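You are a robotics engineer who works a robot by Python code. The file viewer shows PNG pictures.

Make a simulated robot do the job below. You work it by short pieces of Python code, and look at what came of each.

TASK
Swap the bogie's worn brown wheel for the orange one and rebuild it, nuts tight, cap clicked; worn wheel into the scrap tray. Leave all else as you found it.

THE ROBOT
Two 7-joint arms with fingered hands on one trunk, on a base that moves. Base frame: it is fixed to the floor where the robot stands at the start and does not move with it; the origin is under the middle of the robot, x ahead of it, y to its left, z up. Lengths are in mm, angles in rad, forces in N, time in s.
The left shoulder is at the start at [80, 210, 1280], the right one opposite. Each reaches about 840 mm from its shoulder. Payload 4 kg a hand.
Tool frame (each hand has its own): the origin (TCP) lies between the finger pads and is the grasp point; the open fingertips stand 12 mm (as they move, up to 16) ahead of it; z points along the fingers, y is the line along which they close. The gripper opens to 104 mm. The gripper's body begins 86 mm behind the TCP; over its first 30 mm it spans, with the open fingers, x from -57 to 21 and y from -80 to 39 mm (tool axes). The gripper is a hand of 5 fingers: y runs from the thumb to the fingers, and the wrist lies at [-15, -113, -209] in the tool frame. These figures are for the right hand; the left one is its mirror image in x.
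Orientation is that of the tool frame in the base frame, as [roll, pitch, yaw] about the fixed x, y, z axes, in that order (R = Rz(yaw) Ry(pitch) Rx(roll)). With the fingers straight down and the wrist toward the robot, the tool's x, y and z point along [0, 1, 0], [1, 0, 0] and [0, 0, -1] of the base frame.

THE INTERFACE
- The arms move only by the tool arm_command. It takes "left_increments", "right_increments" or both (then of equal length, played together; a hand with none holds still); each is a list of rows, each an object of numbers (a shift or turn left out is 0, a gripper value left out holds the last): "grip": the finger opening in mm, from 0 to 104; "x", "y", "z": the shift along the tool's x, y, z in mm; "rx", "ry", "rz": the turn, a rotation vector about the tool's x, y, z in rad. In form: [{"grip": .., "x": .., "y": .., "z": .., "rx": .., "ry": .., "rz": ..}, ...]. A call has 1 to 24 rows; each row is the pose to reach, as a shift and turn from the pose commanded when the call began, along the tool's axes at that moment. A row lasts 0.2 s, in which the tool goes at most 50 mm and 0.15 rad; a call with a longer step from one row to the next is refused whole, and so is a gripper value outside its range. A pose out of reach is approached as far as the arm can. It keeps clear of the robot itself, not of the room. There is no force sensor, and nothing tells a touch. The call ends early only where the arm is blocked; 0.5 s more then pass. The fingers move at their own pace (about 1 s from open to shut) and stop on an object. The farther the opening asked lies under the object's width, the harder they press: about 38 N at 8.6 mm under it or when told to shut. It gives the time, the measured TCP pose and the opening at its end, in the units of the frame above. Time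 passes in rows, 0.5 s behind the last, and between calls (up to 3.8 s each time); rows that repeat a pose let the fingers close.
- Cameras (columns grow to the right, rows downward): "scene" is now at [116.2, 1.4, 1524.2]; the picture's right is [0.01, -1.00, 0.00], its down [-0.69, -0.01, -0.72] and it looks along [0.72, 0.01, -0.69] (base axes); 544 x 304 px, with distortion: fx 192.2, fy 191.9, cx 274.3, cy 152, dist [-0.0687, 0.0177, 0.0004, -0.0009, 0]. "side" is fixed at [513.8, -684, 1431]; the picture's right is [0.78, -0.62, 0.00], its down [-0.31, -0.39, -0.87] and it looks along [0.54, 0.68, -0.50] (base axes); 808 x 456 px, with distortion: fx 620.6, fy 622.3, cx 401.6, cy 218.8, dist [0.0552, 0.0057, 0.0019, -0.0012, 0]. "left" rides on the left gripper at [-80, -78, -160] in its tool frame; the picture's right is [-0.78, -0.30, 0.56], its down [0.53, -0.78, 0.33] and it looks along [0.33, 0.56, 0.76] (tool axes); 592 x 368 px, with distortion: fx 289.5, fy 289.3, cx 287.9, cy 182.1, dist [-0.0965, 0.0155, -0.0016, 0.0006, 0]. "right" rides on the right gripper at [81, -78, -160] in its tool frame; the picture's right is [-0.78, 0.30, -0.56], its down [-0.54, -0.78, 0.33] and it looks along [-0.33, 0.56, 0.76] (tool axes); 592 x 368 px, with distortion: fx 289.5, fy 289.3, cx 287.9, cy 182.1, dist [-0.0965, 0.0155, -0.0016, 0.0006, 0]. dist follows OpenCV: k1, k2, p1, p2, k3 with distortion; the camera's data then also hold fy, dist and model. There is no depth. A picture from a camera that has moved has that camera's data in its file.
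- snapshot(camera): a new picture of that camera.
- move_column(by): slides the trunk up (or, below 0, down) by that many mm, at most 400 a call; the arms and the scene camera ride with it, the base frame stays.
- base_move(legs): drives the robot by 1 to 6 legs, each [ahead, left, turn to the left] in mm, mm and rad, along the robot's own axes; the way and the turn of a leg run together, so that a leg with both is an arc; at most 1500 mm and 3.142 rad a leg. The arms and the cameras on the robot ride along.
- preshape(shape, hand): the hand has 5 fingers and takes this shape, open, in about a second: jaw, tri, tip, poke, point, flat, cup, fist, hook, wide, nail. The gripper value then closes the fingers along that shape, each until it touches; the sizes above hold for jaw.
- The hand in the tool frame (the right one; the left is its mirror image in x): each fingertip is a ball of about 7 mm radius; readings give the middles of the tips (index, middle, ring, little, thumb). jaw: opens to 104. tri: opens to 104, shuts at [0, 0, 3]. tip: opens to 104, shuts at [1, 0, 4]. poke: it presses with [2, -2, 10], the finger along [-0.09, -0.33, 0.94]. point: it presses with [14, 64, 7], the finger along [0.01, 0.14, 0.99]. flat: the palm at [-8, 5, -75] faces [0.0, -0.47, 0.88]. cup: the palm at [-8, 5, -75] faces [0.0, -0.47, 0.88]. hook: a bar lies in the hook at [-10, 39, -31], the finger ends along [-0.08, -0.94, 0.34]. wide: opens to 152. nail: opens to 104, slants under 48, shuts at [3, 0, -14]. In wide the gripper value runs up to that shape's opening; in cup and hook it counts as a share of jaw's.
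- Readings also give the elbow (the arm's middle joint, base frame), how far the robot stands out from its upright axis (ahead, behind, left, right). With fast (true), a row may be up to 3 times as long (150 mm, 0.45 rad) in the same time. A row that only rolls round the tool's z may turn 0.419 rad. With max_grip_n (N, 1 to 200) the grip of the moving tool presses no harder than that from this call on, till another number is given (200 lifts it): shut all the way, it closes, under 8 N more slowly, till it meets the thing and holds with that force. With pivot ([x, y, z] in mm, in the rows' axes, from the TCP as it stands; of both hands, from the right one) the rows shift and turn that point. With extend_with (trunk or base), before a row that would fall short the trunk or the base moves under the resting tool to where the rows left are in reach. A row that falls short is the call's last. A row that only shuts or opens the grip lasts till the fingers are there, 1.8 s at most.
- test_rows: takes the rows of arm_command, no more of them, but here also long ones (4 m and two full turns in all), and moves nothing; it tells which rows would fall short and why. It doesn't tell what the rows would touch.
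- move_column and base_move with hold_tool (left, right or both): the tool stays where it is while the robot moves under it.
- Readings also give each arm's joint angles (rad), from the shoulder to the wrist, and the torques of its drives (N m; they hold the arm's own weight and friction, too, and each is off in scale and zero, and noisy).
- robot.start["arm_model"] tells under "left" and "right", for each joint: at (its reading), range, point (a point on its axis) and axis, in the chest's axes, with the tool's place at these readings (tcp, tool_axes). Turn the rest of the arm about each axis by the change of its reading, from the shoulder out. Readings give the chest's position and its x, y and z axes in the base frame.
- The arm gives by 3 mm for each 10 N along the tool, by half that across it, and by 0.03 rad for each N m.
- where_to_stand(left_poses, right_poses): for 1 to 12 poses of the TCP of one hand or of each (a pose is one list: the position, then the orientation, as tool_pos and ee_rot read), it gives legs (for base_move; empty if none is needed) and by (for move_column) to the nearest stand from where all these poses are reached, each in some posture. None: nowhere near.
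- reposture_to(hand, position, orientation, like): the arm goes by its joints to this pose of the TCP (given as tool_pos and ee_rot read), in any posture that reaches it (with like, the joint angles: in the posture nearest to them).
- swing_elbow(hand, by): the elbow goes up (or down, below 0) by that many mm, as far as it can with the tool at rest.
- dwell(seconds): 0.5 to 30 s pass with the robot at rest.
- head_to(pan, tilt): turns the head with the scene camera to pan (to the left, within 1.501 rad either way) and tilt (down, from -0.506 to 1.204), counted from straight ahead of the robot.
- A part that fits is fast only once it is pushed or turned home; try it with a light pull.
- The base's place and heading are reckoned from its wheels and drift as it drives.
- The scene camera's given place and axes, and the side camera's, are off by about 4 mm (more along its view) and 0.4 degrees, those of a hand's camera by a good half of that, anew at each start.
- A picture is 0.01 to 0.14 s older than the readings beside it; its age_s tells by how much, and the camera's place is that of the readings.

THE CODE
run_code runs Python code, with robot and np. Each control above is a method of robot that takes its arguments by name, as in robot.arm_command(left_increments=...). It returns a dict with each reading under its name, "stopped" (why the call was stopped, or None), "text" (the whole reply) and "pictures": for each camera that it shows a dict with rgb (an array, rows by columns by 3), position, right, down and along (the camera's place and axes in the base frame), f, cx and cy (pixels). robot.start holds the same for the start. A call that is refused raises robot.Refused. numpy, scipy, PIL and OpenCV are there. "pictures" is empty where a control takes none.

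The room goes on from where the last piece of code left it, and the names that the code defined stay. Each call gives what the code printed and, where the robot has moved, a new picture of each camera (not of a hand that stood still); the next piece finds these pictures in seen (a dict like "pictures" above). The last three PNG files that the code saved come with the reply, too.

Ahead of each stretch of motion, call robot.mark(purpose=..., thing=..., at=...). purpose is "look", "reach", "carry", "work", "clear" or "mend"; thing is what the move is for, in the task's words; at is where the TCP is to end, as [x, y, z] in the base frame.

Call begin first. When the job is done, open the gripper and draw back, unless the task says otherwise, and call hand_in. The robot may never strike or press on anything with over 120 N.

Request:
begin()

```text
The code runs in /workdir/runs/start0.
t: 0.0
left_tool_pos: [431.3, 234.3, 1063.7]
left_ee_rot: [-3.139, -0.001, 1.571]
left_gripper_width: 103.7
left_shape: jaw
left_fingertips: [[-5.9, 58.6, 3.1], [10.8, 59.6, 4.4], [28.4, 59.6, -0.7], [43.4, 58.0, -18.3], [-0.3, -59.5, 2.3]]
left_joint angles: [0.234, 0.456, -0.077, 2.187, 0.138, -1.997, -0.052]
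left_joint torques: [-0.09, 7.89, 0.47, 3.11, 0.03, 0.79, 0.02]
left_elbow: [192.3, 239.9, 1000.4]
right_tool_pos: [413.3, -188.8, 1022.9]
right_ee_rot: [-3.14, 0.0, 1.57]
right_gripper_width: 103.6
right_shape: jaw
right_fingertips: [[5.7, 58.4, 3.4], [-11.2, 59.3, 4.3], [-27.6, 59.7, 0.0], [-43.5, 57.1, -18.3], [0.9, -59.3, 2.4]]
right_joint angles: [0.058, 0.237, -0.094, 2.251, -0.003, -1.841, 0.038]
right_joint torques: [-0.26, 5.67, 0.18, 3.73, -0.04, 0.9, 0.02]
right_elbow: [130.7, -215.6, 983.8]
trunk travel left (down, up): [-655.0, 185.0]
robot x, y, heading: [1.2, -2.8, 0.003]
stands out: [509.0, 270.0, 297.0, 278.0]
chest position: [2.4, -0.2, 1280.7]
chest axes: [[1.0, 0.0, -0.002], [0.0, 1.0, -0.0001], [0.002, 0.0001, 1.0]]
head pan, tilt: [0.014, 0.764]
at 0 s; pictures: scene, right, left, side
```

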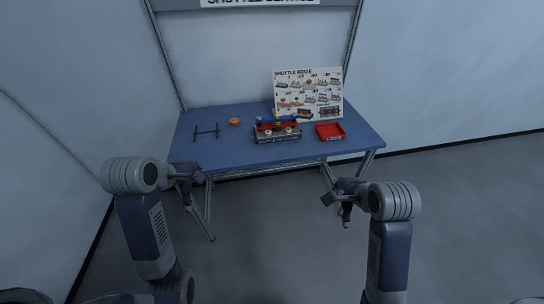

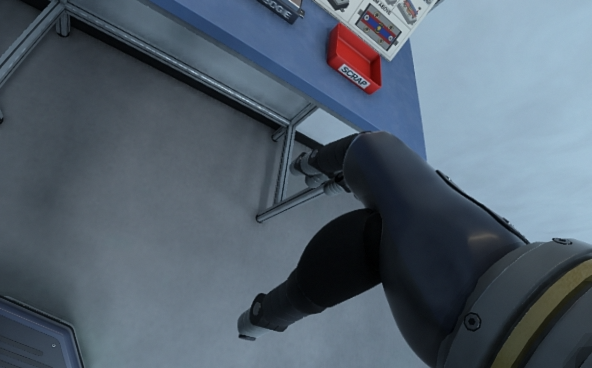

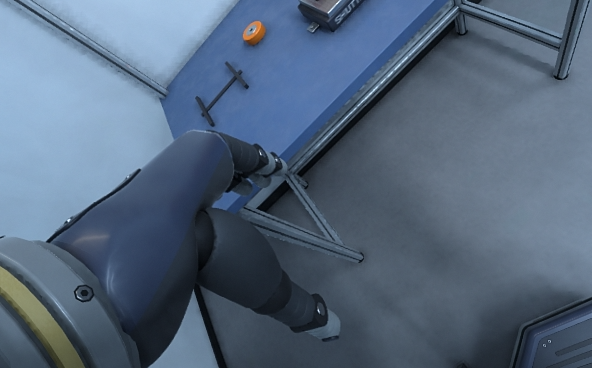

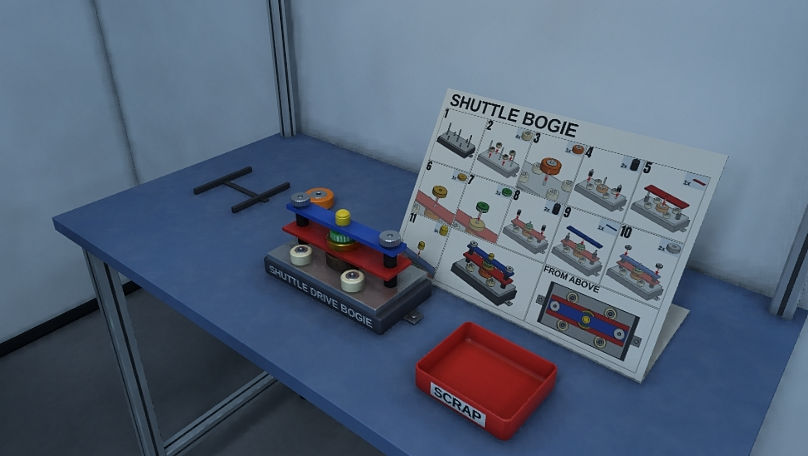

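```python
from PIL import Image
import cv2, json
print(robot.start.keys())
for k,v in robot.start['pictures'].items():
    print(k,{a:(b if a!='rgb' else b.shape) for a,b in v.items()})
print(robot.start['arm_model'])
def crop(p,box,s,name):
    im=Image.fromarray(p['rgb'] if isinstance(p,dict) else p).crop(box)
    im=im.resize((int(im.width*s),int(im.height*s)),Image.LANCZOS); im.save(name)
P=robot.start['pictures']
crop(P['side'],(390,80,740,390),4,'a.png')
crop(P['side'],(180,150,460,350),5,'b.png')
crop(P['scene'],(170,55,400,180),6,'c.png')
```

```text
dict_keys(['stopped', 'text', 't', 'left_tool_pos', 'left_ee_rot', 'left_gripper_width', 'left_shape', 'left_fingertips', 'left_joint angles', 'left_joint torques', 'left_elbow', 'right_tool_pos', 'right_ee_rot', 'right_gripper_width', 'right_shape', 'right_fingertips', 'right_joint angles', 'right_joint torques', 'right_elbow', 'trunk travel left (down, up)', 'robot x, y, heading', 'stands out', 'chest position', 'chest axes', 'head pan, tilt', 'pictures', 'arm_model'])
scene {'position': array([1.1620e+02, 1.4000e+00, 1.5242e+03]), 'right': array([ 1.420e-02, -9.999e-01,  1.000e-04]), 'down': array([-0.6933, -0.0099, -0.7206]), 'along': array([ 0.7205,  0.0101, -0.6934]), 'f': 192.2, 'cx': 274.3, 'cy': 152.0, 'fy': 191.9, 'dist': array([-0.0687,  0.0177,  0.0004, -0.0009,  0.    ]), 'model': 'radial', 'age_s': 0.08, 'rgb': (304, 544, 3)}
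right {'position': array([ 335.9, -108.6, 1182.3]), 'right': array([ 0.2972, -0.7743,  0.5586]), 'down': array([-0.7764, -0.5365, -0.3308]), 'along': array([ 0.5559, -0.3355, -0.7606]), 'f': 289.5, 'cx': 287.9, 'cy': 182.1, 'fy': 289.3, 'dist': array([-0.0965,  0.0155, -0.0016,  0.0006,  0.    ]), 'model': 'radial', 'age_s': 0.105, 'rgb': (368, 592, 3)}
left {'position': array([ 353.6,  154.1, 1224.4]), 'right': array([-0.297 , -0.7768, -0.5552]), 'down': array([-0.7776,  0.5343, -0.3316]), 'along': array([ 0.5542,  0.3331, -0.7628]), 'f': 289.5, 'cx': 287.9, 'cy': 182.1, 'fy': 289.3, 'dist': array([-0.0965,  0.0155, -0.0016,  0.0006,  0.    ]), 'model': 'radial', 'age_s': 0.083, 'rgb': (368, 592, 3)}
side {'position': array([ 513.8, -684. , 1431. ]), 'right': array([ 0.7812, -0.6243,  0.    ]), 'down': array([-0.3108, -0.3889, -0.8673]), 'along': array([ 0.5414,  0.6775, -0.4979]), 'f': 620.6, 'cx': 401.6, 'cy': 218.8, 'fy': 622.3, 'dist': array([ 0.0552,  0.0057,  0.0019, -0.0012,  0.    ]), 'model': 'radial', 'age_s': 0.101, 'rgb': (456, 808, 3)}
{'left': {'at': [0.233, 0.45571, -0.07767, 2.18742, 0.13788, -1.99578, -0.05306], 'range': [[-1.8675, 1.8675], [-1.15192, 2.16421], [-2.56563, 2.56563], [0.03491, 2.56563], [-2.86234, 2.86234], [-2.00713, 2.00713], [-3.00197, 3.00197]], 'point': [[77.4, 209.8, 70.3], [77.5, 209.8, 0.3], [116.2, 219.0, -80.5], [188.7, 237.7, -277.7], [217.1, 239.2, -183.8], [314.2, 249.0, -4.7], [356.5, 249.0, -60.4]], 'axis': [[-0.002, -0.0001, 1.0], [0.231, -0.973, 0.0003], [-0.43, -0.1018, 0.8971], [0.1626, -0.9861, -0.0339], [-0.4759, -0.0483, -0.8782], [0.0423, -0.9986, 0.032], [-0.6041, 0.0, 0.7969]], 'slides': [False, False, False, False, False, False, False], 'tcp': [428.3, 234.0, -213.6], 'tool_axes': [[0.0, 1.0, 0.0001], [1.0, 0.0, 0.0029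], [0.0029, 0.0001, -1.0]]}, 'right': {'at': [0.05794, 0.23736, -0.09425, 2.25078, -0.00332, -1.8408, 0.0391], 'range': [[-1.8675, 1.8675], [-1.15192, 2.16421], [-2.56563, 2.56563], [0.03491, 2.56563], [-2.86234, 2.86234], [-2.00713, 2.00713], [-3.00197, 3.00197]], 'point': [[77.4, -210.2, 70.2], [77.5, -210.2, 0.2], [98.8, -211.4, -87.2], [129.1, -215.0, -295.9], [171.4, -211.6, -207.5], [295.0, -203.9, -45.5], [337.3, -203.9, -101.3]], 'axis': [[0.002, 0.0001, -1.0], [-0.0579, -0.9983, -0.0003], [0.2367, -0.0135, -0.9715], [0.0337, -0.9992, 0.0221], [0.6062, 0.038, 0.7944], [0.0311, -0.9992, 0.024], [0.6041, -0.0004, -0.7969]], 'slides': [False, False, False, False, False, False, False], 'tcp': [409.1, -188.9, -254.4], 'tool_axes': [[0.0001, 1.0, -0.0004], [1.0, -0.0001, 0.0029], [0.0029, -0.0004, -1.0]]}}
at 0 s; pictures: a.png, b.png, c.png
```

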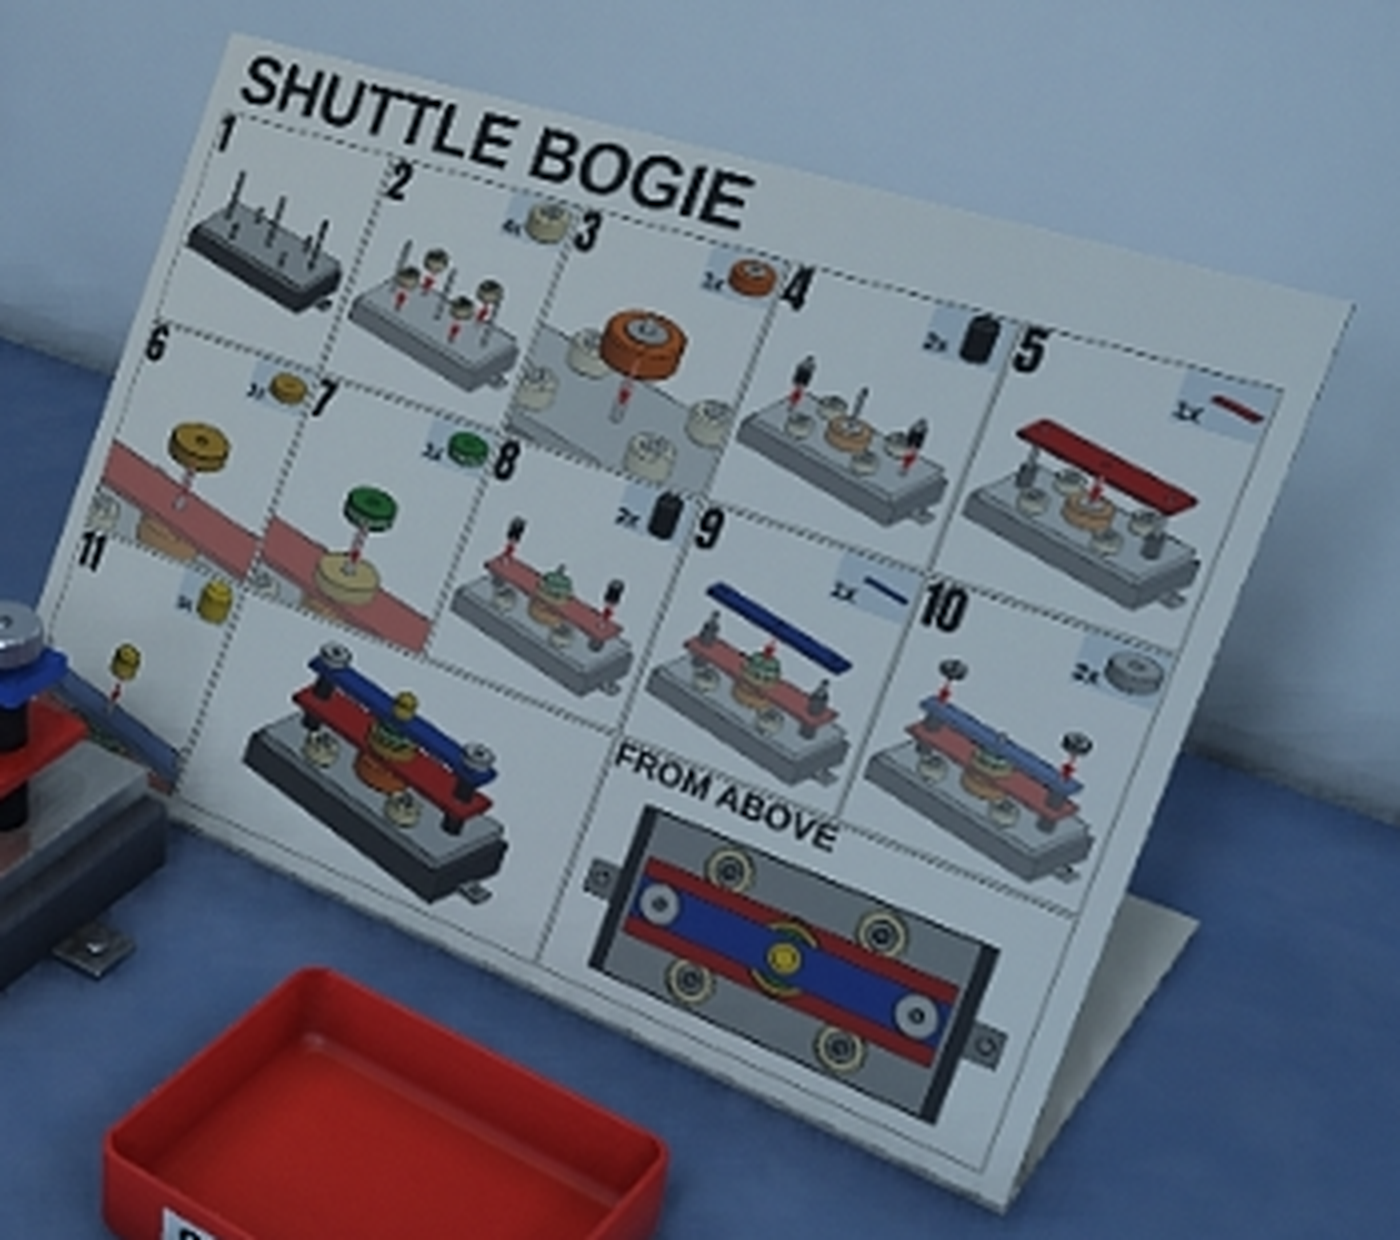

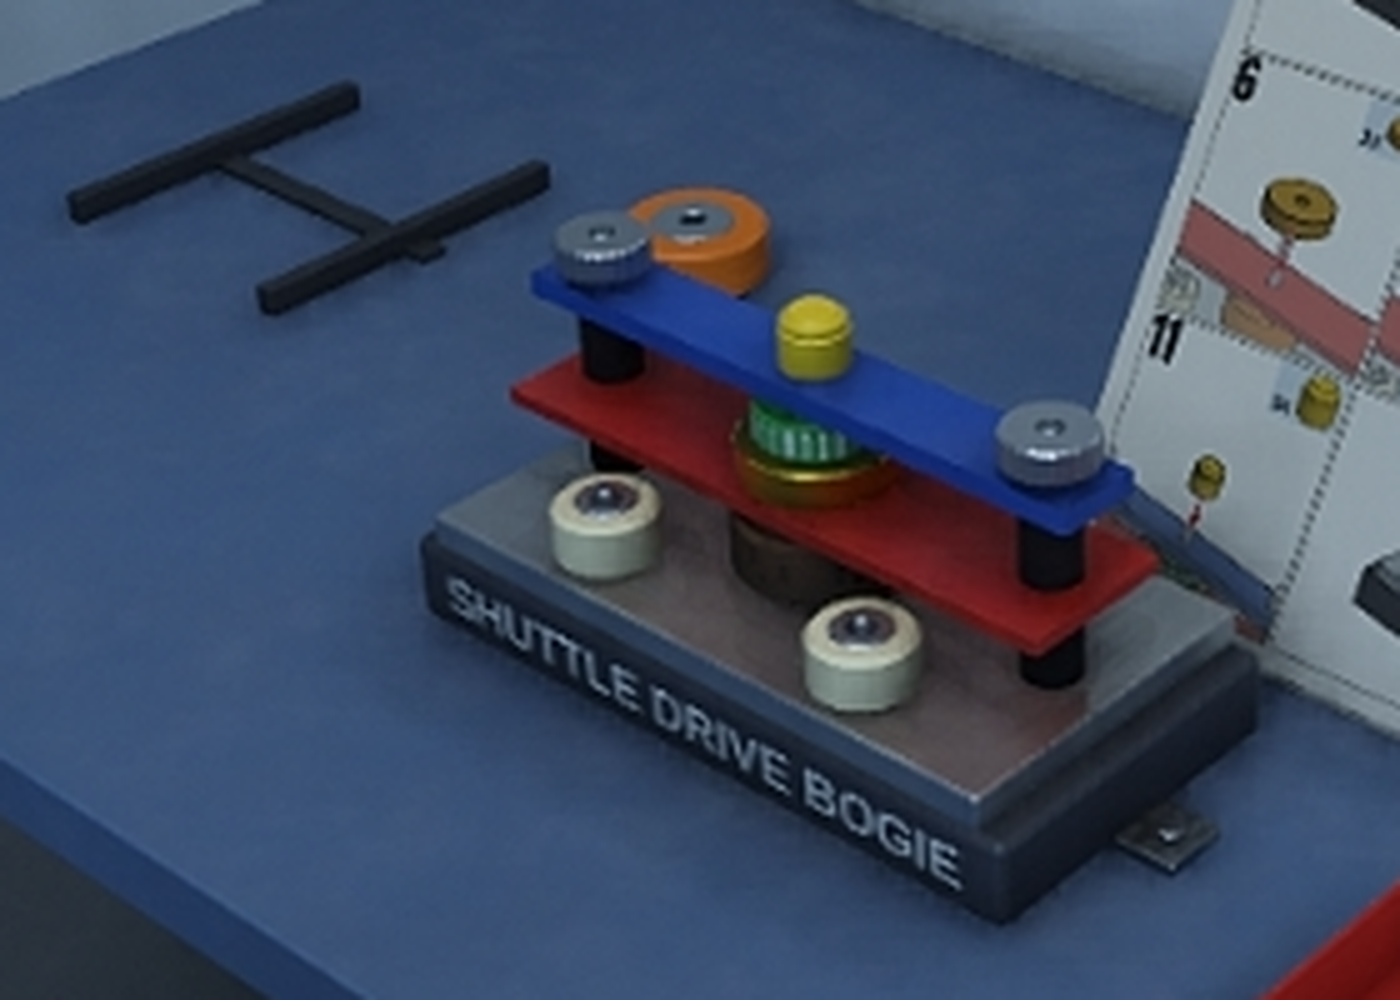

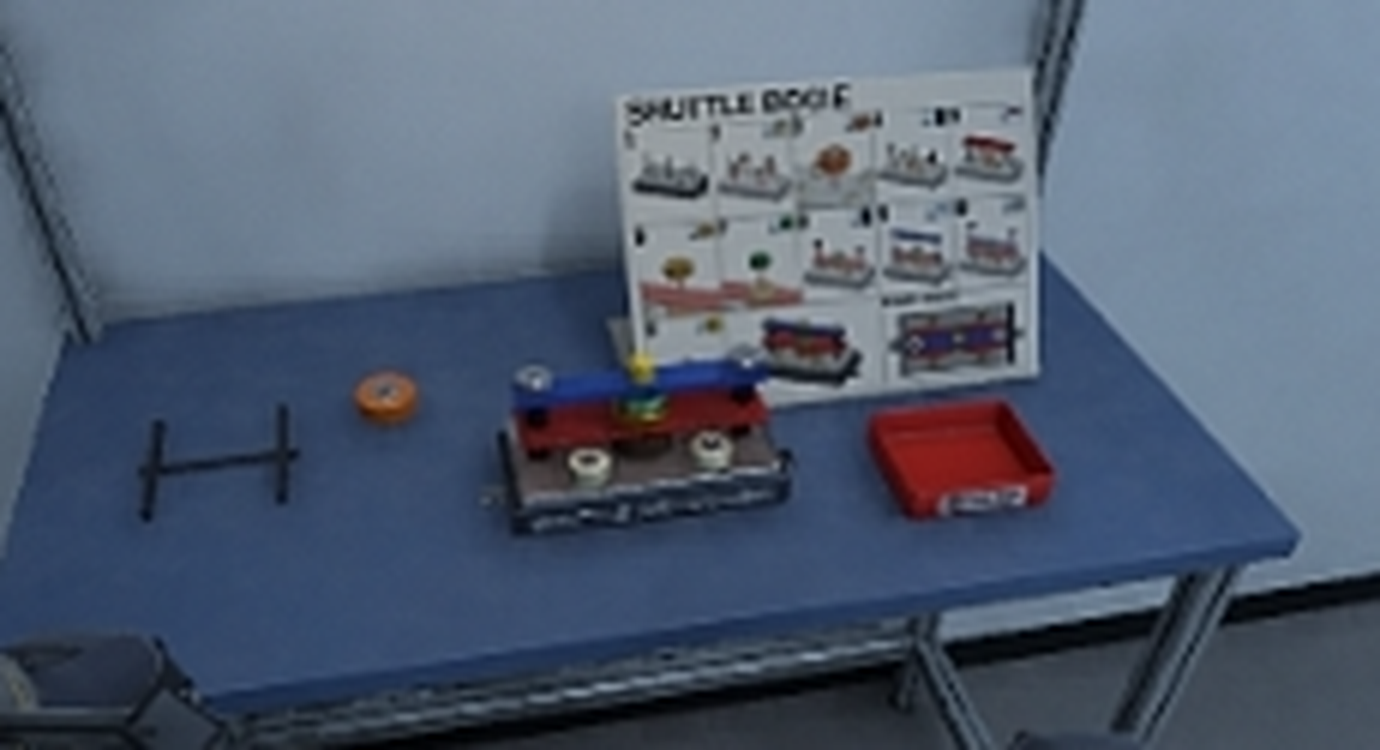

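```python
from scipy.spatial.transform import Rotation as Rot
from scipy.optimize import least_squares
np.set_printoptions(precision=2,suppress=True,linewidth=160)
def Kd(p): return np.array([[p['f'],0,p['cx']],[0,p['fy'],p['cy']],[0,0,1.]]),np.array(p['dist'],float)
def Rc(p):
    M=np.array([p['right'],p['down'],p['along']],float); U,S,V=np.linalg.svd(M); return U@V
def ray(p,uv):
    K,d=Kd(p)
    x=cv2.undistortPointsIter(np.array([[uv]],float),K,d,None,None,(3,100,1e-10))[0,0]
    v=Rc(p).T@np.array([x[0],x[1],1]); return np.array(p['position'],float),v/np.linalg.norm(v)
def proj(p,X):
    X=np.atleast_2d(np.array(X,float)); K,d=Kd(p)
    Y=(X-p['position'])@Rc(p).T
    return cv2.projectPoints(Y,np.zeros(3),np.zeros(3),K,d)[0][:,0]
def onz(p,uv,z):
    o,v=ray(p,uv); return o+v*(z-o[2])/v[2]
def tri(*obs):
    A=np.zeros((3,3));b=np.zeros(3);rs=[ray(p,uv) for p,uv in obs]
    for o,v in rs:
        M=np.eye(3)-np.outer(v,v);A+=M;b+=M@o
    X=np.linalg.solve(A,b)
    return X,[round(float(np.linalg.norm(np.cross(X-o,v))),2) for o,v in rs]
def snap(cam,n=1):
    ims=[]
    for i in range(n):
        r=robot.snapshot(camera=cam); p=r['pictures'][cam]; ims.append(p['rgb'].astype(float))
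    p=dict(p); p['rgb']=np.clip(np.mean(ims,0)+.5,0,255).astype(np.uint8); return p
from PIL import ImageDraw
def view(p,box,s,name,pts=None,grid=10,gamma=1.0,lines=None):
    a=(255*(p['rgb']/255.)**gamma).astype(np.uint8)
    im=Image.fromarray(a).crop(box); im=im.resize((int(im.width*s),int(im.height*s)),Image.BICUBIC)
    d=ImageDraw.Draw(im)
    f=lambda u,v:((u+.5-box[0])*s,(v+.5-box[1])*s)
    if grid:
        for u in range((box[0]//grid+1)*grid,box[2],grid):
            x=f(u,0)[0]; d.line([(x,0),(x,8)],fill=(255,255,0)); d.text((x-8,9),str(u),fill=(255,255,0))
        for v in range((box[1]//grid+1)*grid,box[3],grid):
            y=f(0,v)[1]; d.line([(0,y),(8,y)],fill=(255,255,0)); d.text((10,y-5),str(v),fill=(255,255,0))
    if pts is not None:
        for u,v in pts:
            x,y=f(u,v); d.ellipse([x-1.5,y-1.5,x+1.5,y+1.5],fill=(255,0,255))
    if lines is not None:
        for L in lines: d.line([f(u,v) for u,v in L],fill=(0,255,255),width=1)
    if name: im.save(name)
    return im
def unv(box,s,x,y): return (x/s+box[0]-.5,y/s+box[1]-.5)
S0=snap('side',6); C0=snap('scene',6)
sb=lambda x,y:unv((180,150),5,x,y); cb=lambda x,y:unv((170,55),6,x,y)
for n,a,b in [('cap',(815,312),(641,360)),('nutL',(602,233),(534,376)),('nutR',(1050,427),(745,357)),('orange',(693,216),(386,389)),('rollL',(605,495),(590,460)),('rollR',(862,625),(711,443)),('H1',(78,215),(147,518)),('H2',(352,100),(159,425)),('H3',(268,308),(282,500)),('H4',(542,180),(283,408)),('baseFR',(1000,922),(790,503))]:
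    print(n,tri((S0,sb(*a)),(C0,cb(*b))))
print('table FR', tri((C0,cb(1298,537)),(P['right'],(426,165))))
view(S0,(255,180,445,340),7,'a.png',gamma=.8)
print(robot.snapshot(camera='side')['text'])
```

```text
cap (array([950.69,   2.1 , 982.31]), [3.38, 3.38])
nutL (array([930.58,  91.74, 978.63]), [3.46, 3.46])
nutR (array([969.31, -87.48, 976.15]), [1.87, 1.87])
orange (array([1056.4 ,  252.27,  878.82]), [3.6, 3.6])
rollL (array([898.06,  44.99, 916.53]), [2.47, 2.47])
rollR (array([922.1 , -59.69, 916.16]), [3.84, 3.84])
H1 (array([886.63, 443.37, 856.19]), [3.18, 3.18])
H2 (array([1021.94,  474.08,  857.8 ]), [5.11, 5.11])
H3 (array([912.31, 326.27, 856.13]), [3.61, 3.61])
H4 (array([1047.97,  356.12,  858.71]), [6.1, 6.1])
baseFR (array([ 915.14, -133.33,  856.7 ]), [2.52, 2.52])
table FR (array([ 888.26, -601.83,  842.31]), [7.86, 7.86])
taken
at 0 s; pictures: a.png
```

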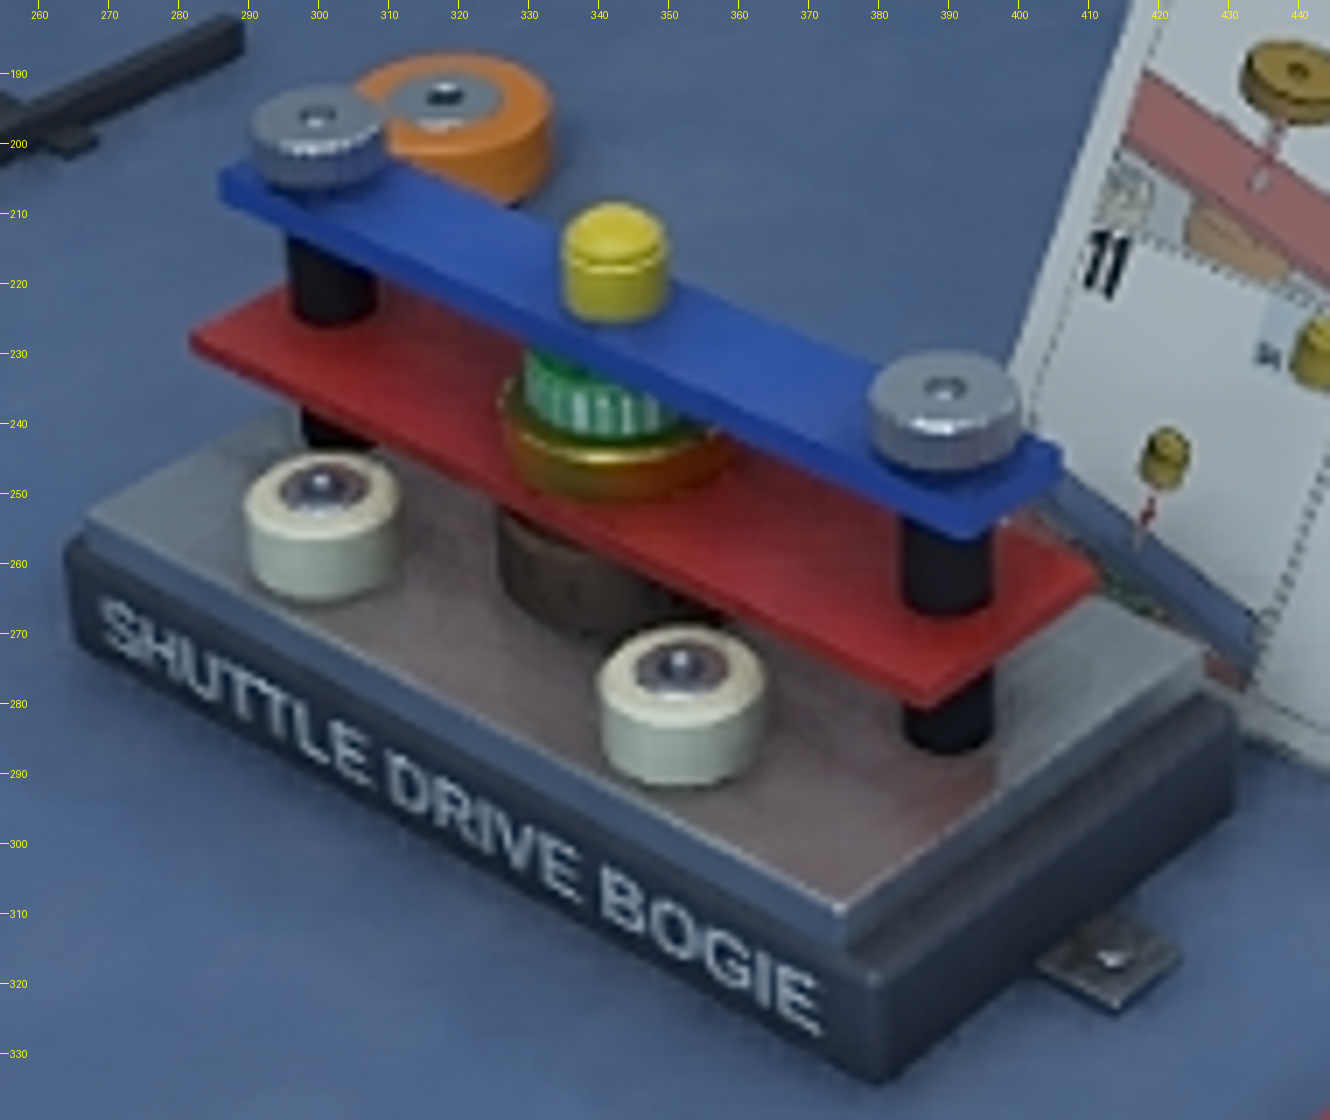

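```python
sa=lambda x,y:unv((390,80),4,x,y)
for n,a,b in [('cardTL',(232,33),(615,95)),('cardTR',(1355,303),(1030,68)),('cardBR',(1005,1212),(1040,376))]:
    print(n,tri((S0,sa(*a)),(C0,cb(*b))))
ZT=852
for n,uv in [('front L',(53,218)),('front m',(300,394)),('back L',(283,134)),('back R',(800,318)),('card bot',(433,283)),('cardBR',(641,382)),('bogie tab',(413,320))]:
    print(n,onz(S0,uv,ZT))
for uv in [(415,365),(468,321),(558,369),(508,421)]: print('tray rim',onz(S0,uv,ZT+32))
for uv in [(868,412),(1003,400),(1055,470),(910,497)]: print('tray rim C',onz(C0,cb(*uv),ZT+32))
for uv in [(1298,537),(215,697),(70,335),(1045,255)]: print('table C',onz(C0,cb(*uv),ZT))
# top-down rectified view
def ortho(p,z,xr,yr,res,name):
    xs=np.arange(xr[1],xr[0],-res); ys=np.arange(yr[1],yr[0],-res)
    X,Y=np.meshgrid(xs,ys,indexing='ij'); pts=np.stack([X.ravel(),Y.ravel(),np.full(X.size,z)],1)
    uv=proj(p,pts).reshape(X.shape+(2,)).astype(np.float32)
    im=Image.fromarray(cv2.remap(p['rgb'],uv[...,0],uv[...,1],cv2.INTER_CUBIC)); d=ImageDraw.Draw(im)
    for x in range(int(np.ceil(xr[0]/100))*100,int(xr[1]),100): d.line([(0,(xr[1]-x)/res),(im.width,(xr[1]-x)/res)],fill=(255,255,0)); d.text((2,(xr[1]-x)/res),str(x))
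    for y in range(int(np.ceil(yr[0]/100))*100,int(yr[1]),100): d.line([((yr[1]-y)/res,0),((yr[1]-y)/res,im.height)],fill=(255,255,0)); d.text(((yr[1]-y)/res+2,2),str(y))
    im.save(name)
ortho(S0,ZT,(600,1400),(-700,700),1,'a.png'); ortho(C0,ZT,(600,1400),(-700,700),1,'b.png')
```

```text
cardTL (array([1178.9 ,   28.52, 1120.23]), [4.53, 4.53])
cardTR (array([1275.35, -378.62, 1116.93]), [4.72, 4.72])
cardBR (array([1122.04, -412.4 ,  857.38]), [4.65, 4.65])
front L [643.85 508.67 852.  ]
front m [ 770.2  -159.63  852.  ]
back L [1176.53  610.26  852.  ]
back R [1414.62 -477.77  852.  ]
card bot [1055.    -86.62  852.  ]
cardBR [1122.23 -412.43  852.  ]
bogie tab [ 972.  -137.3  852. ]
tray rim [ 892.84 -236.66  884.  ]
tray rim [1004.43 -216.26  884.  ]
tray rim [1027.52 -352.13  884.  ]
tray rim [ 918.02 -370.07  884.  ]
tray rim C [1023.25 -214.22  884.  ]
tray rim C [1046.58 -349.55  884.  ]
tray rim C [ 937.24 -372.61  884.  ]
tray rim C [ 896.15 -233.62  884.  ]
table C [ 885.99 -591.03  852.  ]
table C [685.75 327.73 852.  ]
table C [1207.32  637.51  852.  ]
table C [1405.49 -490.11  852.  ]
at 0 s; pictures: a.png, b.png
```

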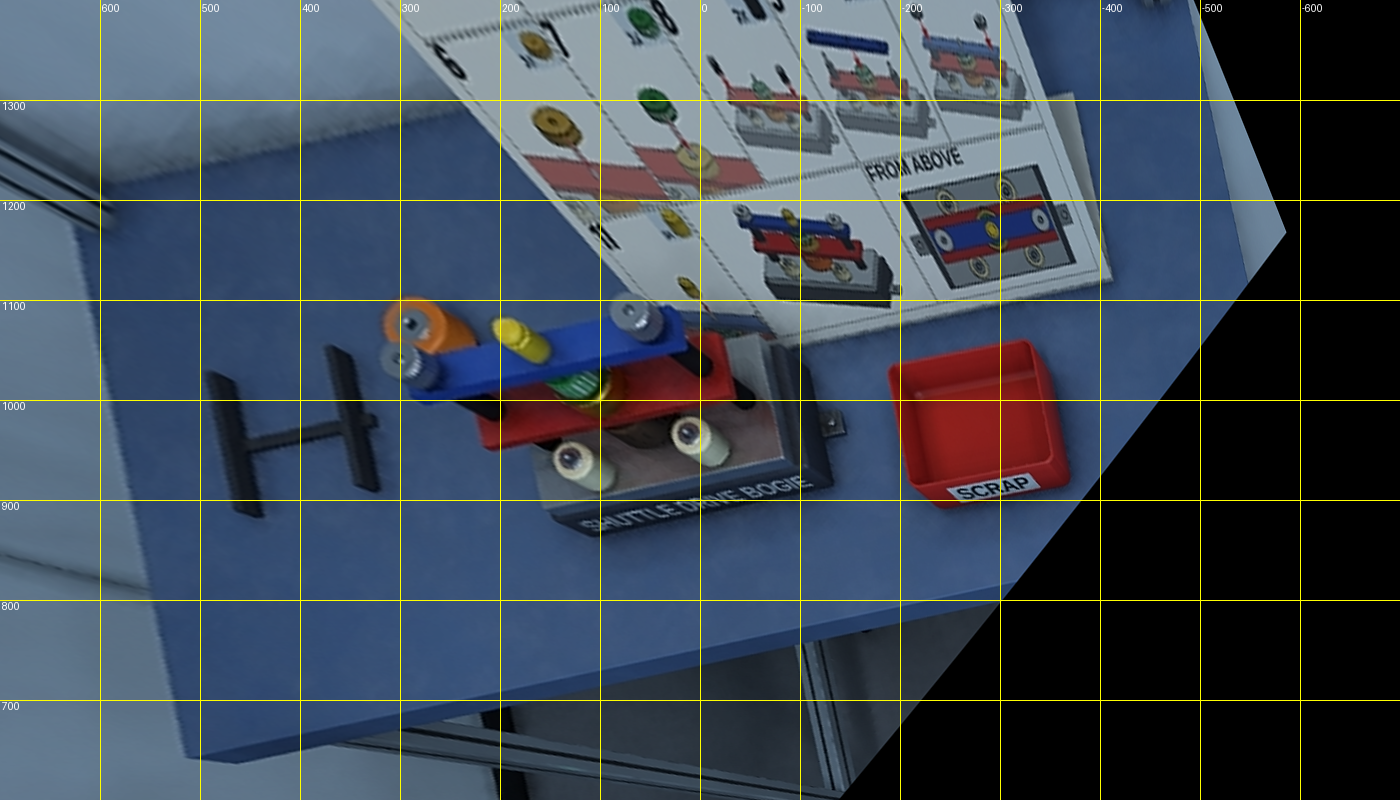

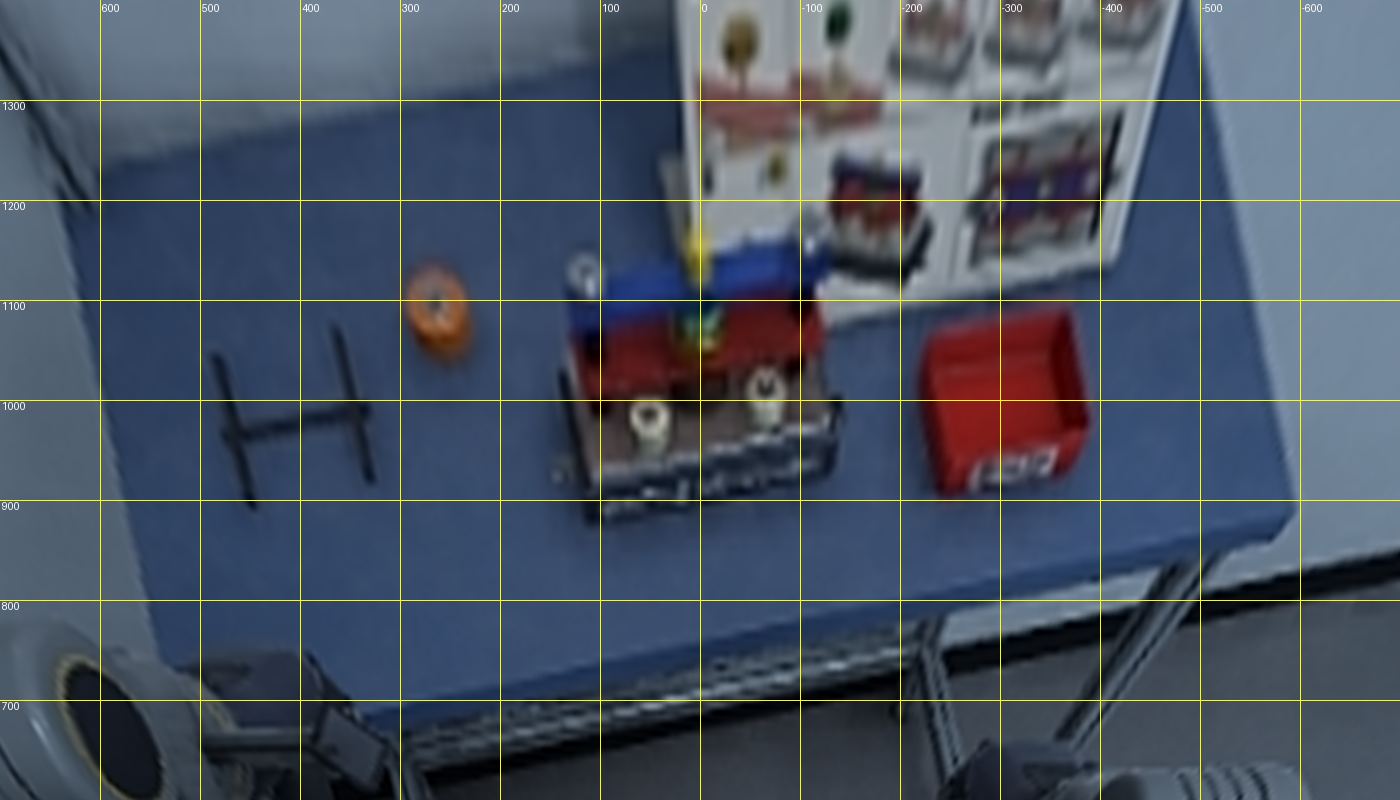

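```python
AM=robot.start['arm_model']
def fk(h,q,full=False):
    m=AM[h]; R=np.eye(3); t=np.zeros(3); pts=[];axs=[]
    for i in range(7):
        a=np.array(m['axis'][i]); a=a/np.linalg.norm(a); p=np.array(m['point'][i])
        pts.append(R@p+t); axs.append(R@a)
        Ri=Rot.from_rotvec(a*(q[i]-m['at'][i])).as_matrix()
        t=R@(p-Ri@p)+t; R=R@Ri
    T=np.array(m['tool_axes']).T
    if full: return R@np.array(m['tcp'])+t,R@T,np.array(pts),np.array(axs)
    return R@np.array(m['tcp'])+t,R@T
def Rdown(yaw): return Rot.from_euler('xyz',[np.pi,0,np.pi/2+yaw]).as_matrix()
def ik(h,p,R,q0,it=60):
    q=np.array(q0,float); rg=np.array(AM[h]['range']); lo=rg[:,0]+.04; hi=rg[:,1]-.04
    for k in range(it):
        x,Rx,pts,axs=fk(h,q,True)
        e=np.r_[(p-x)/300,Rot.from_matrix(R@Rx.T).as_rotvec()]
        if np.linalg.norm(e)<2e-3: return q,True
        J=np.r_[np.cross(axs,x-pts).T/300,axs.T]
        w=np.ones(7)
        for _ in range(3):
            Jw=J*w; dq=w*(Jw.T@np.linalg.solve(Jw@Jw.T+1e-3*np.eye(6),e))
            bad=((q<=lo+1e-6)&(dq<0))|((q>=hi-1e-6)&(dq>0))
            if not bad.any(): break
            w[bad]=0
        dq*=min(1,.3/max(1e-9,np.abs(dq).max())); q=np.clip(q+dq,lo,hi)
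    return q,False
def yawrange(h,p):
    q0,ok=ik(h,p,Rdown(0),AM[h]['at'])
    if not ok: return None
    out=[]
    for s in(-1,1):
        q=q0;y=0
        while abs(y)<3.2:
            q2,ok=ik(h,p,Rdown(y+s*.15),q,25)
            if not ok:break
            q=q2;y+=s*.15
        out.append(round(y,2))
    return out
for dz in (0,90,180):
  for D in (450,500,560):
    print(dz,D,[ (h,yy,yawrange(h,np.array([D,yy,975-1281-dz]))) for h,yy in (('left',90),('left',-90),('left',0),('left',200))])
```

```text
0 450 [('left', 90, [-3.3, 3.15]), ('left', -90, [-3.3, 2.1]), ('left', 0, [-3.3, 2.7]), ('left', 200, [-3.3, 3.3])]
0 500 [('left', 90, [-3.3, 2.85]), ('left', -90, [-2.55, 1.65]), ('left', 0, [-3.3, 2.55]), ('left', 200, [-3.3, 3.3])]
0 560 [('left', 90, [-2.55, 2.25]), ('left', -90, [-1.95, 1.2]), ('left', 0, [-2.25, 1.8]), ('left', 200, [-2.55, 2.7])]
90 450 [('left', 90, [-3.3, 3.0]), ('left', -90, [-2.85, 1.8]), ('left', 0, [-3.3, 2.55]), ('left', 200, [-3.3, 3.3])]
90 500 [('left', 90, [-3.3, 2.7]), ('left', -90, [-2.4, 1.35]), ('left', 0, [-2.85, 2.1]), ('left', 200, [-3.3, 3.15])]
90 560 [('left', 90, [-2.25, 1.95]), ('left', -90, [-1.8, 1.05]), ('left', 0, [-2.1, 1.5]), ('left', 200, [-2.1, 2.4])]
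180 450 [('left', 90, [-3.3, 2.85]), ('left', -90, [-2.4, 1.35]), ('left', 0, [-3.0, 2.25]), ('left', 200, [-3.3, 3.15])]
180 500 [('left', 90, [-2.55, 2.25]), ('left', -90, [-1.95, 1.05]), ('left', 0, [-2.25, 1.65]), ('left', 200, [-2.55, 2.85])]
180 560 [('left', 90, [-1.8, 1.65]), ('left', -90, [-1.5, 0.6]), ('left', 0, [-1.65, 1.2]), ('left', 200, [-1.65, 1.95])]
at 0 s; pictures: none, as the robot has not moved
```

```python
poses=[('left',0,0,1060),('left',0,0,900),('left',0,90,1000),('left',140,385,865),('left',50,385,865),('left',154,224,865),('left',-140,100,862),('left',-140,100,1010),('left',-60,220,1010),('left',-60,220,862),('right',-140,-100,862),('right',-140,-30,1010),('right',-50,-290,900),('right',0,0,1060),('right',0,-90,1000)]
for dz in (0,70):
  for D in (500,530):
    s=[]
    for h,u,v,z in poses:
        q,ok=ik(h,np.array([D+u,v-20,z-1281-dz]),Rdown(0),AM[h]['at'])
        s.append(f"{int(ok)}({q[3]:.1f},{q[5]:.2f})")
    print(dz,D,' '.join(s))
    print('   ',yawrange('left',np.array([D,70,975-1281-dz])),yawrange('right',np.array([D,-110,975-1281-dz])))
```

```text
0 500 1(1.7,-1.84) 1(1.5,-1.39) 1(1.8,-1.67) 1(0.9,-1.01) 1(1.3,-1.17) 1(1.0,-1.00) 1(2.0,-1.18) 1(2.3,-1.86) 1(2.1,-1.74) 1(1.9,-1.16) 1(2.0,-1.12) 1(2.2,-1.89) 1(1.8,-1.35) 1(1.7,-1.85) 1(1.9,-1.66)
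    [-3.3, 2.85] [-3.0, 3.3]
0 530 1(1.5,-1.78) 1(1.4,-1.34) 1(1.7,-1.62) 1(0.7,-0.94) 1(1.2,-1.13) 1(0.8,-0.93) 1(1.9,-1.21) 1(2.2,-1.84) 1(2.0,-1.72) 1(1.8,-1.16) 1(2.0,-1.16) 1(2.1,-1.86) 1(1.7,-1.34) 1(1.6,-1.78) 1(1.7,-1.61)
    [-3.15, 2.7] [-2.85, 3.3]
70 500 1(1.6,-1.65) 1(1.3,-1.18) 1(1.7,-1.44) 1(0.7,-0.79) 1(1.1,-0.96) 1(0.8,-0.78) 1(1.8,-0.93) 1(2.2,-1.51) 1(2.0,-1.45) 1(1.7,-0.91) 1(1.8,-0.88) 1(2.1,-1.57) 1(1.7,-1.11) 1(1.7,-1.64) 1(1.8,-1.42)
    [-3.3, 2.7] [-2.85, 3.3]
70 530 1(1.5,-1.60) 1(1.2,-1.14) 1(1.6,-1.40) 1(0.4,-0.69) 1(1.0,-0.91) 1(0.6,-0.69) 1(1.7,-0.96) 1(2.1,-1.52) 1(1.9,-1.45) 1(1.6,-0.93) 1(1.8,-0.91) 1(2.0,-1.56) 1(1.6,-1.10) 1(1.6,-1.59) 1(1.7,-1.39)
    [-2.7, 2.4] [-2.7, 2.85]
at 0 s; pictures: none, as the robot has not moved
```

```python
robot.mark(purpose='reach',thing='bogie',at=[832,239,1064])
r=robot.base_move(legs=[[446,-118,0.203]])
print(r['text'])
```

```text
t: 3.5
left_tool_pos: [823.6, 249.0, 1063.6]
left_ee_rot: [-3.139, 0.0, 1.78]
left_gripper_width: 103.7
left_shape: jaw
left_fingertips: [[-5.9, 58.6, 3.1], [10.8, 59.6, 4.4], [28.4, 59.6, -0.7], [43.4, 58.0, -18.3], [-0.3, -59.5, 2.3]]
left_joint angles: [0.234, 0.456, -0.077, 2.185, 0.138, -1.997, -0.052]
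left_joint torques: [0.14, 8.12, 0.3, 3.44, 0.0, 0.75, 0.01]
left_elbow: [583.8, 199.3, 1004.5]
right_tool_pos: [891.8, -169.2, 1023.2]
right_ee_rot: [-3.138, -0.002, 1.78]
right_gripper_width: 103.6
right_shape: jaw
right_fingertips: [[5.7, 58.4, 3.4], [-11.2, 59.3, 4.3], [-27.6, 59.7, 0.0], [-43.5, 57.1, -18.3], [0.9, -59.3, 2.4]]
right_joint angles: [0.058, 0.239, -0.094, 2.25, -0.003, -1.841, 0.038]
right_joint torques: [-0.18, 5.38, 0.24, 3.96, -0.06, 0.81, 0.01]
right_elbow: [616.4, -256.6, 980.8]
trunk travel left (down, up): [-655.0, 185.0]
robot x, y, heading: [448.8, -70.8, 0.211]
stands out: [509.0, 270.0, 297.0, 278.0]
chest position: [452.2, -68.6, 1280.0]
chest axes: [[0.9782, 0.2077, -0.0026], [-0.2077, 0.9782, 0.0], [0.0025, 0.0006, 1.0]]
head pan, tilt: [0.014, 0.764]
at 3 s; pictures: scene, right, left, side
```

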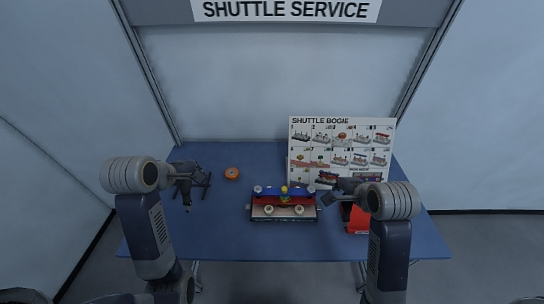

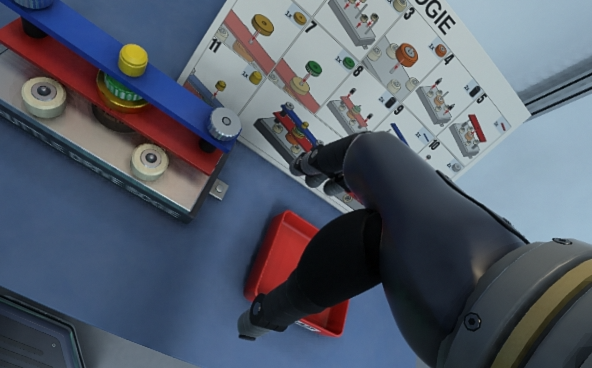

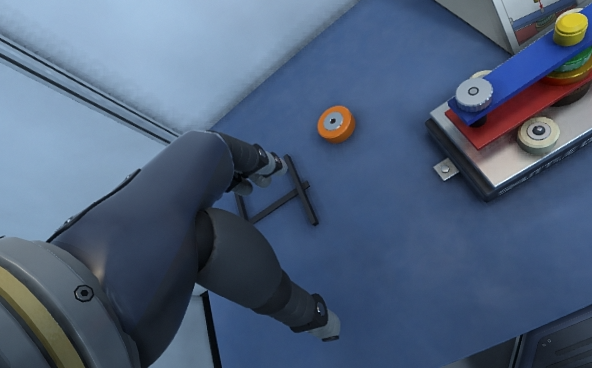

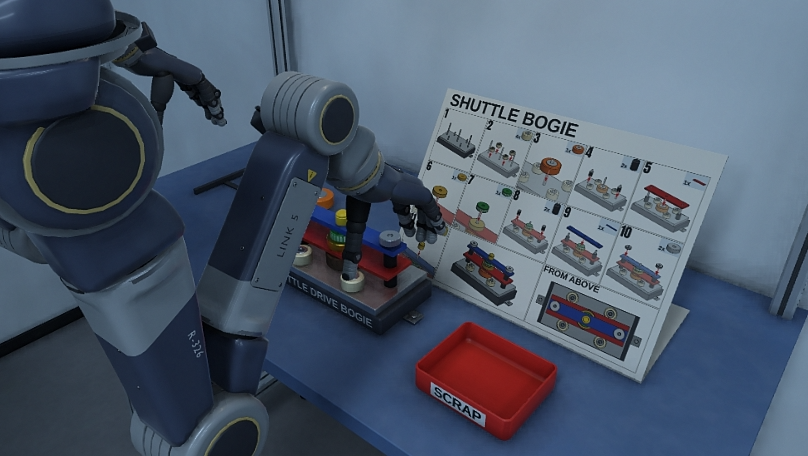

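```python
ST=r
L1=snap('left',5); R1=snap('right',5); C1=snap('scene',5)
view(L1,(412,0,592,210),6,'a.png',gamma=.85)
view(R1,(0,0,260,230),5,'b.png',gamma=.85)
view(L1,(220,90,370,240),7,'c.png',gamma=.85)
print(robot.snapshot(camera='left').keys())
for p in (L1,R1): print(repr(p['position']),repr(p['along']))
```

```text
dict_keys(['stopped', 'text', 'taken', 'pictures'])
array([ 765.1,  153.9, 1223. ]) array([ 0.47,  0.44, -0.76])
array([ 799.5, -106.1, 1182.3]) array([ 0.61, -0.21, -0.76])
at 3 s; pictures: a.png, b.png, c.png
```

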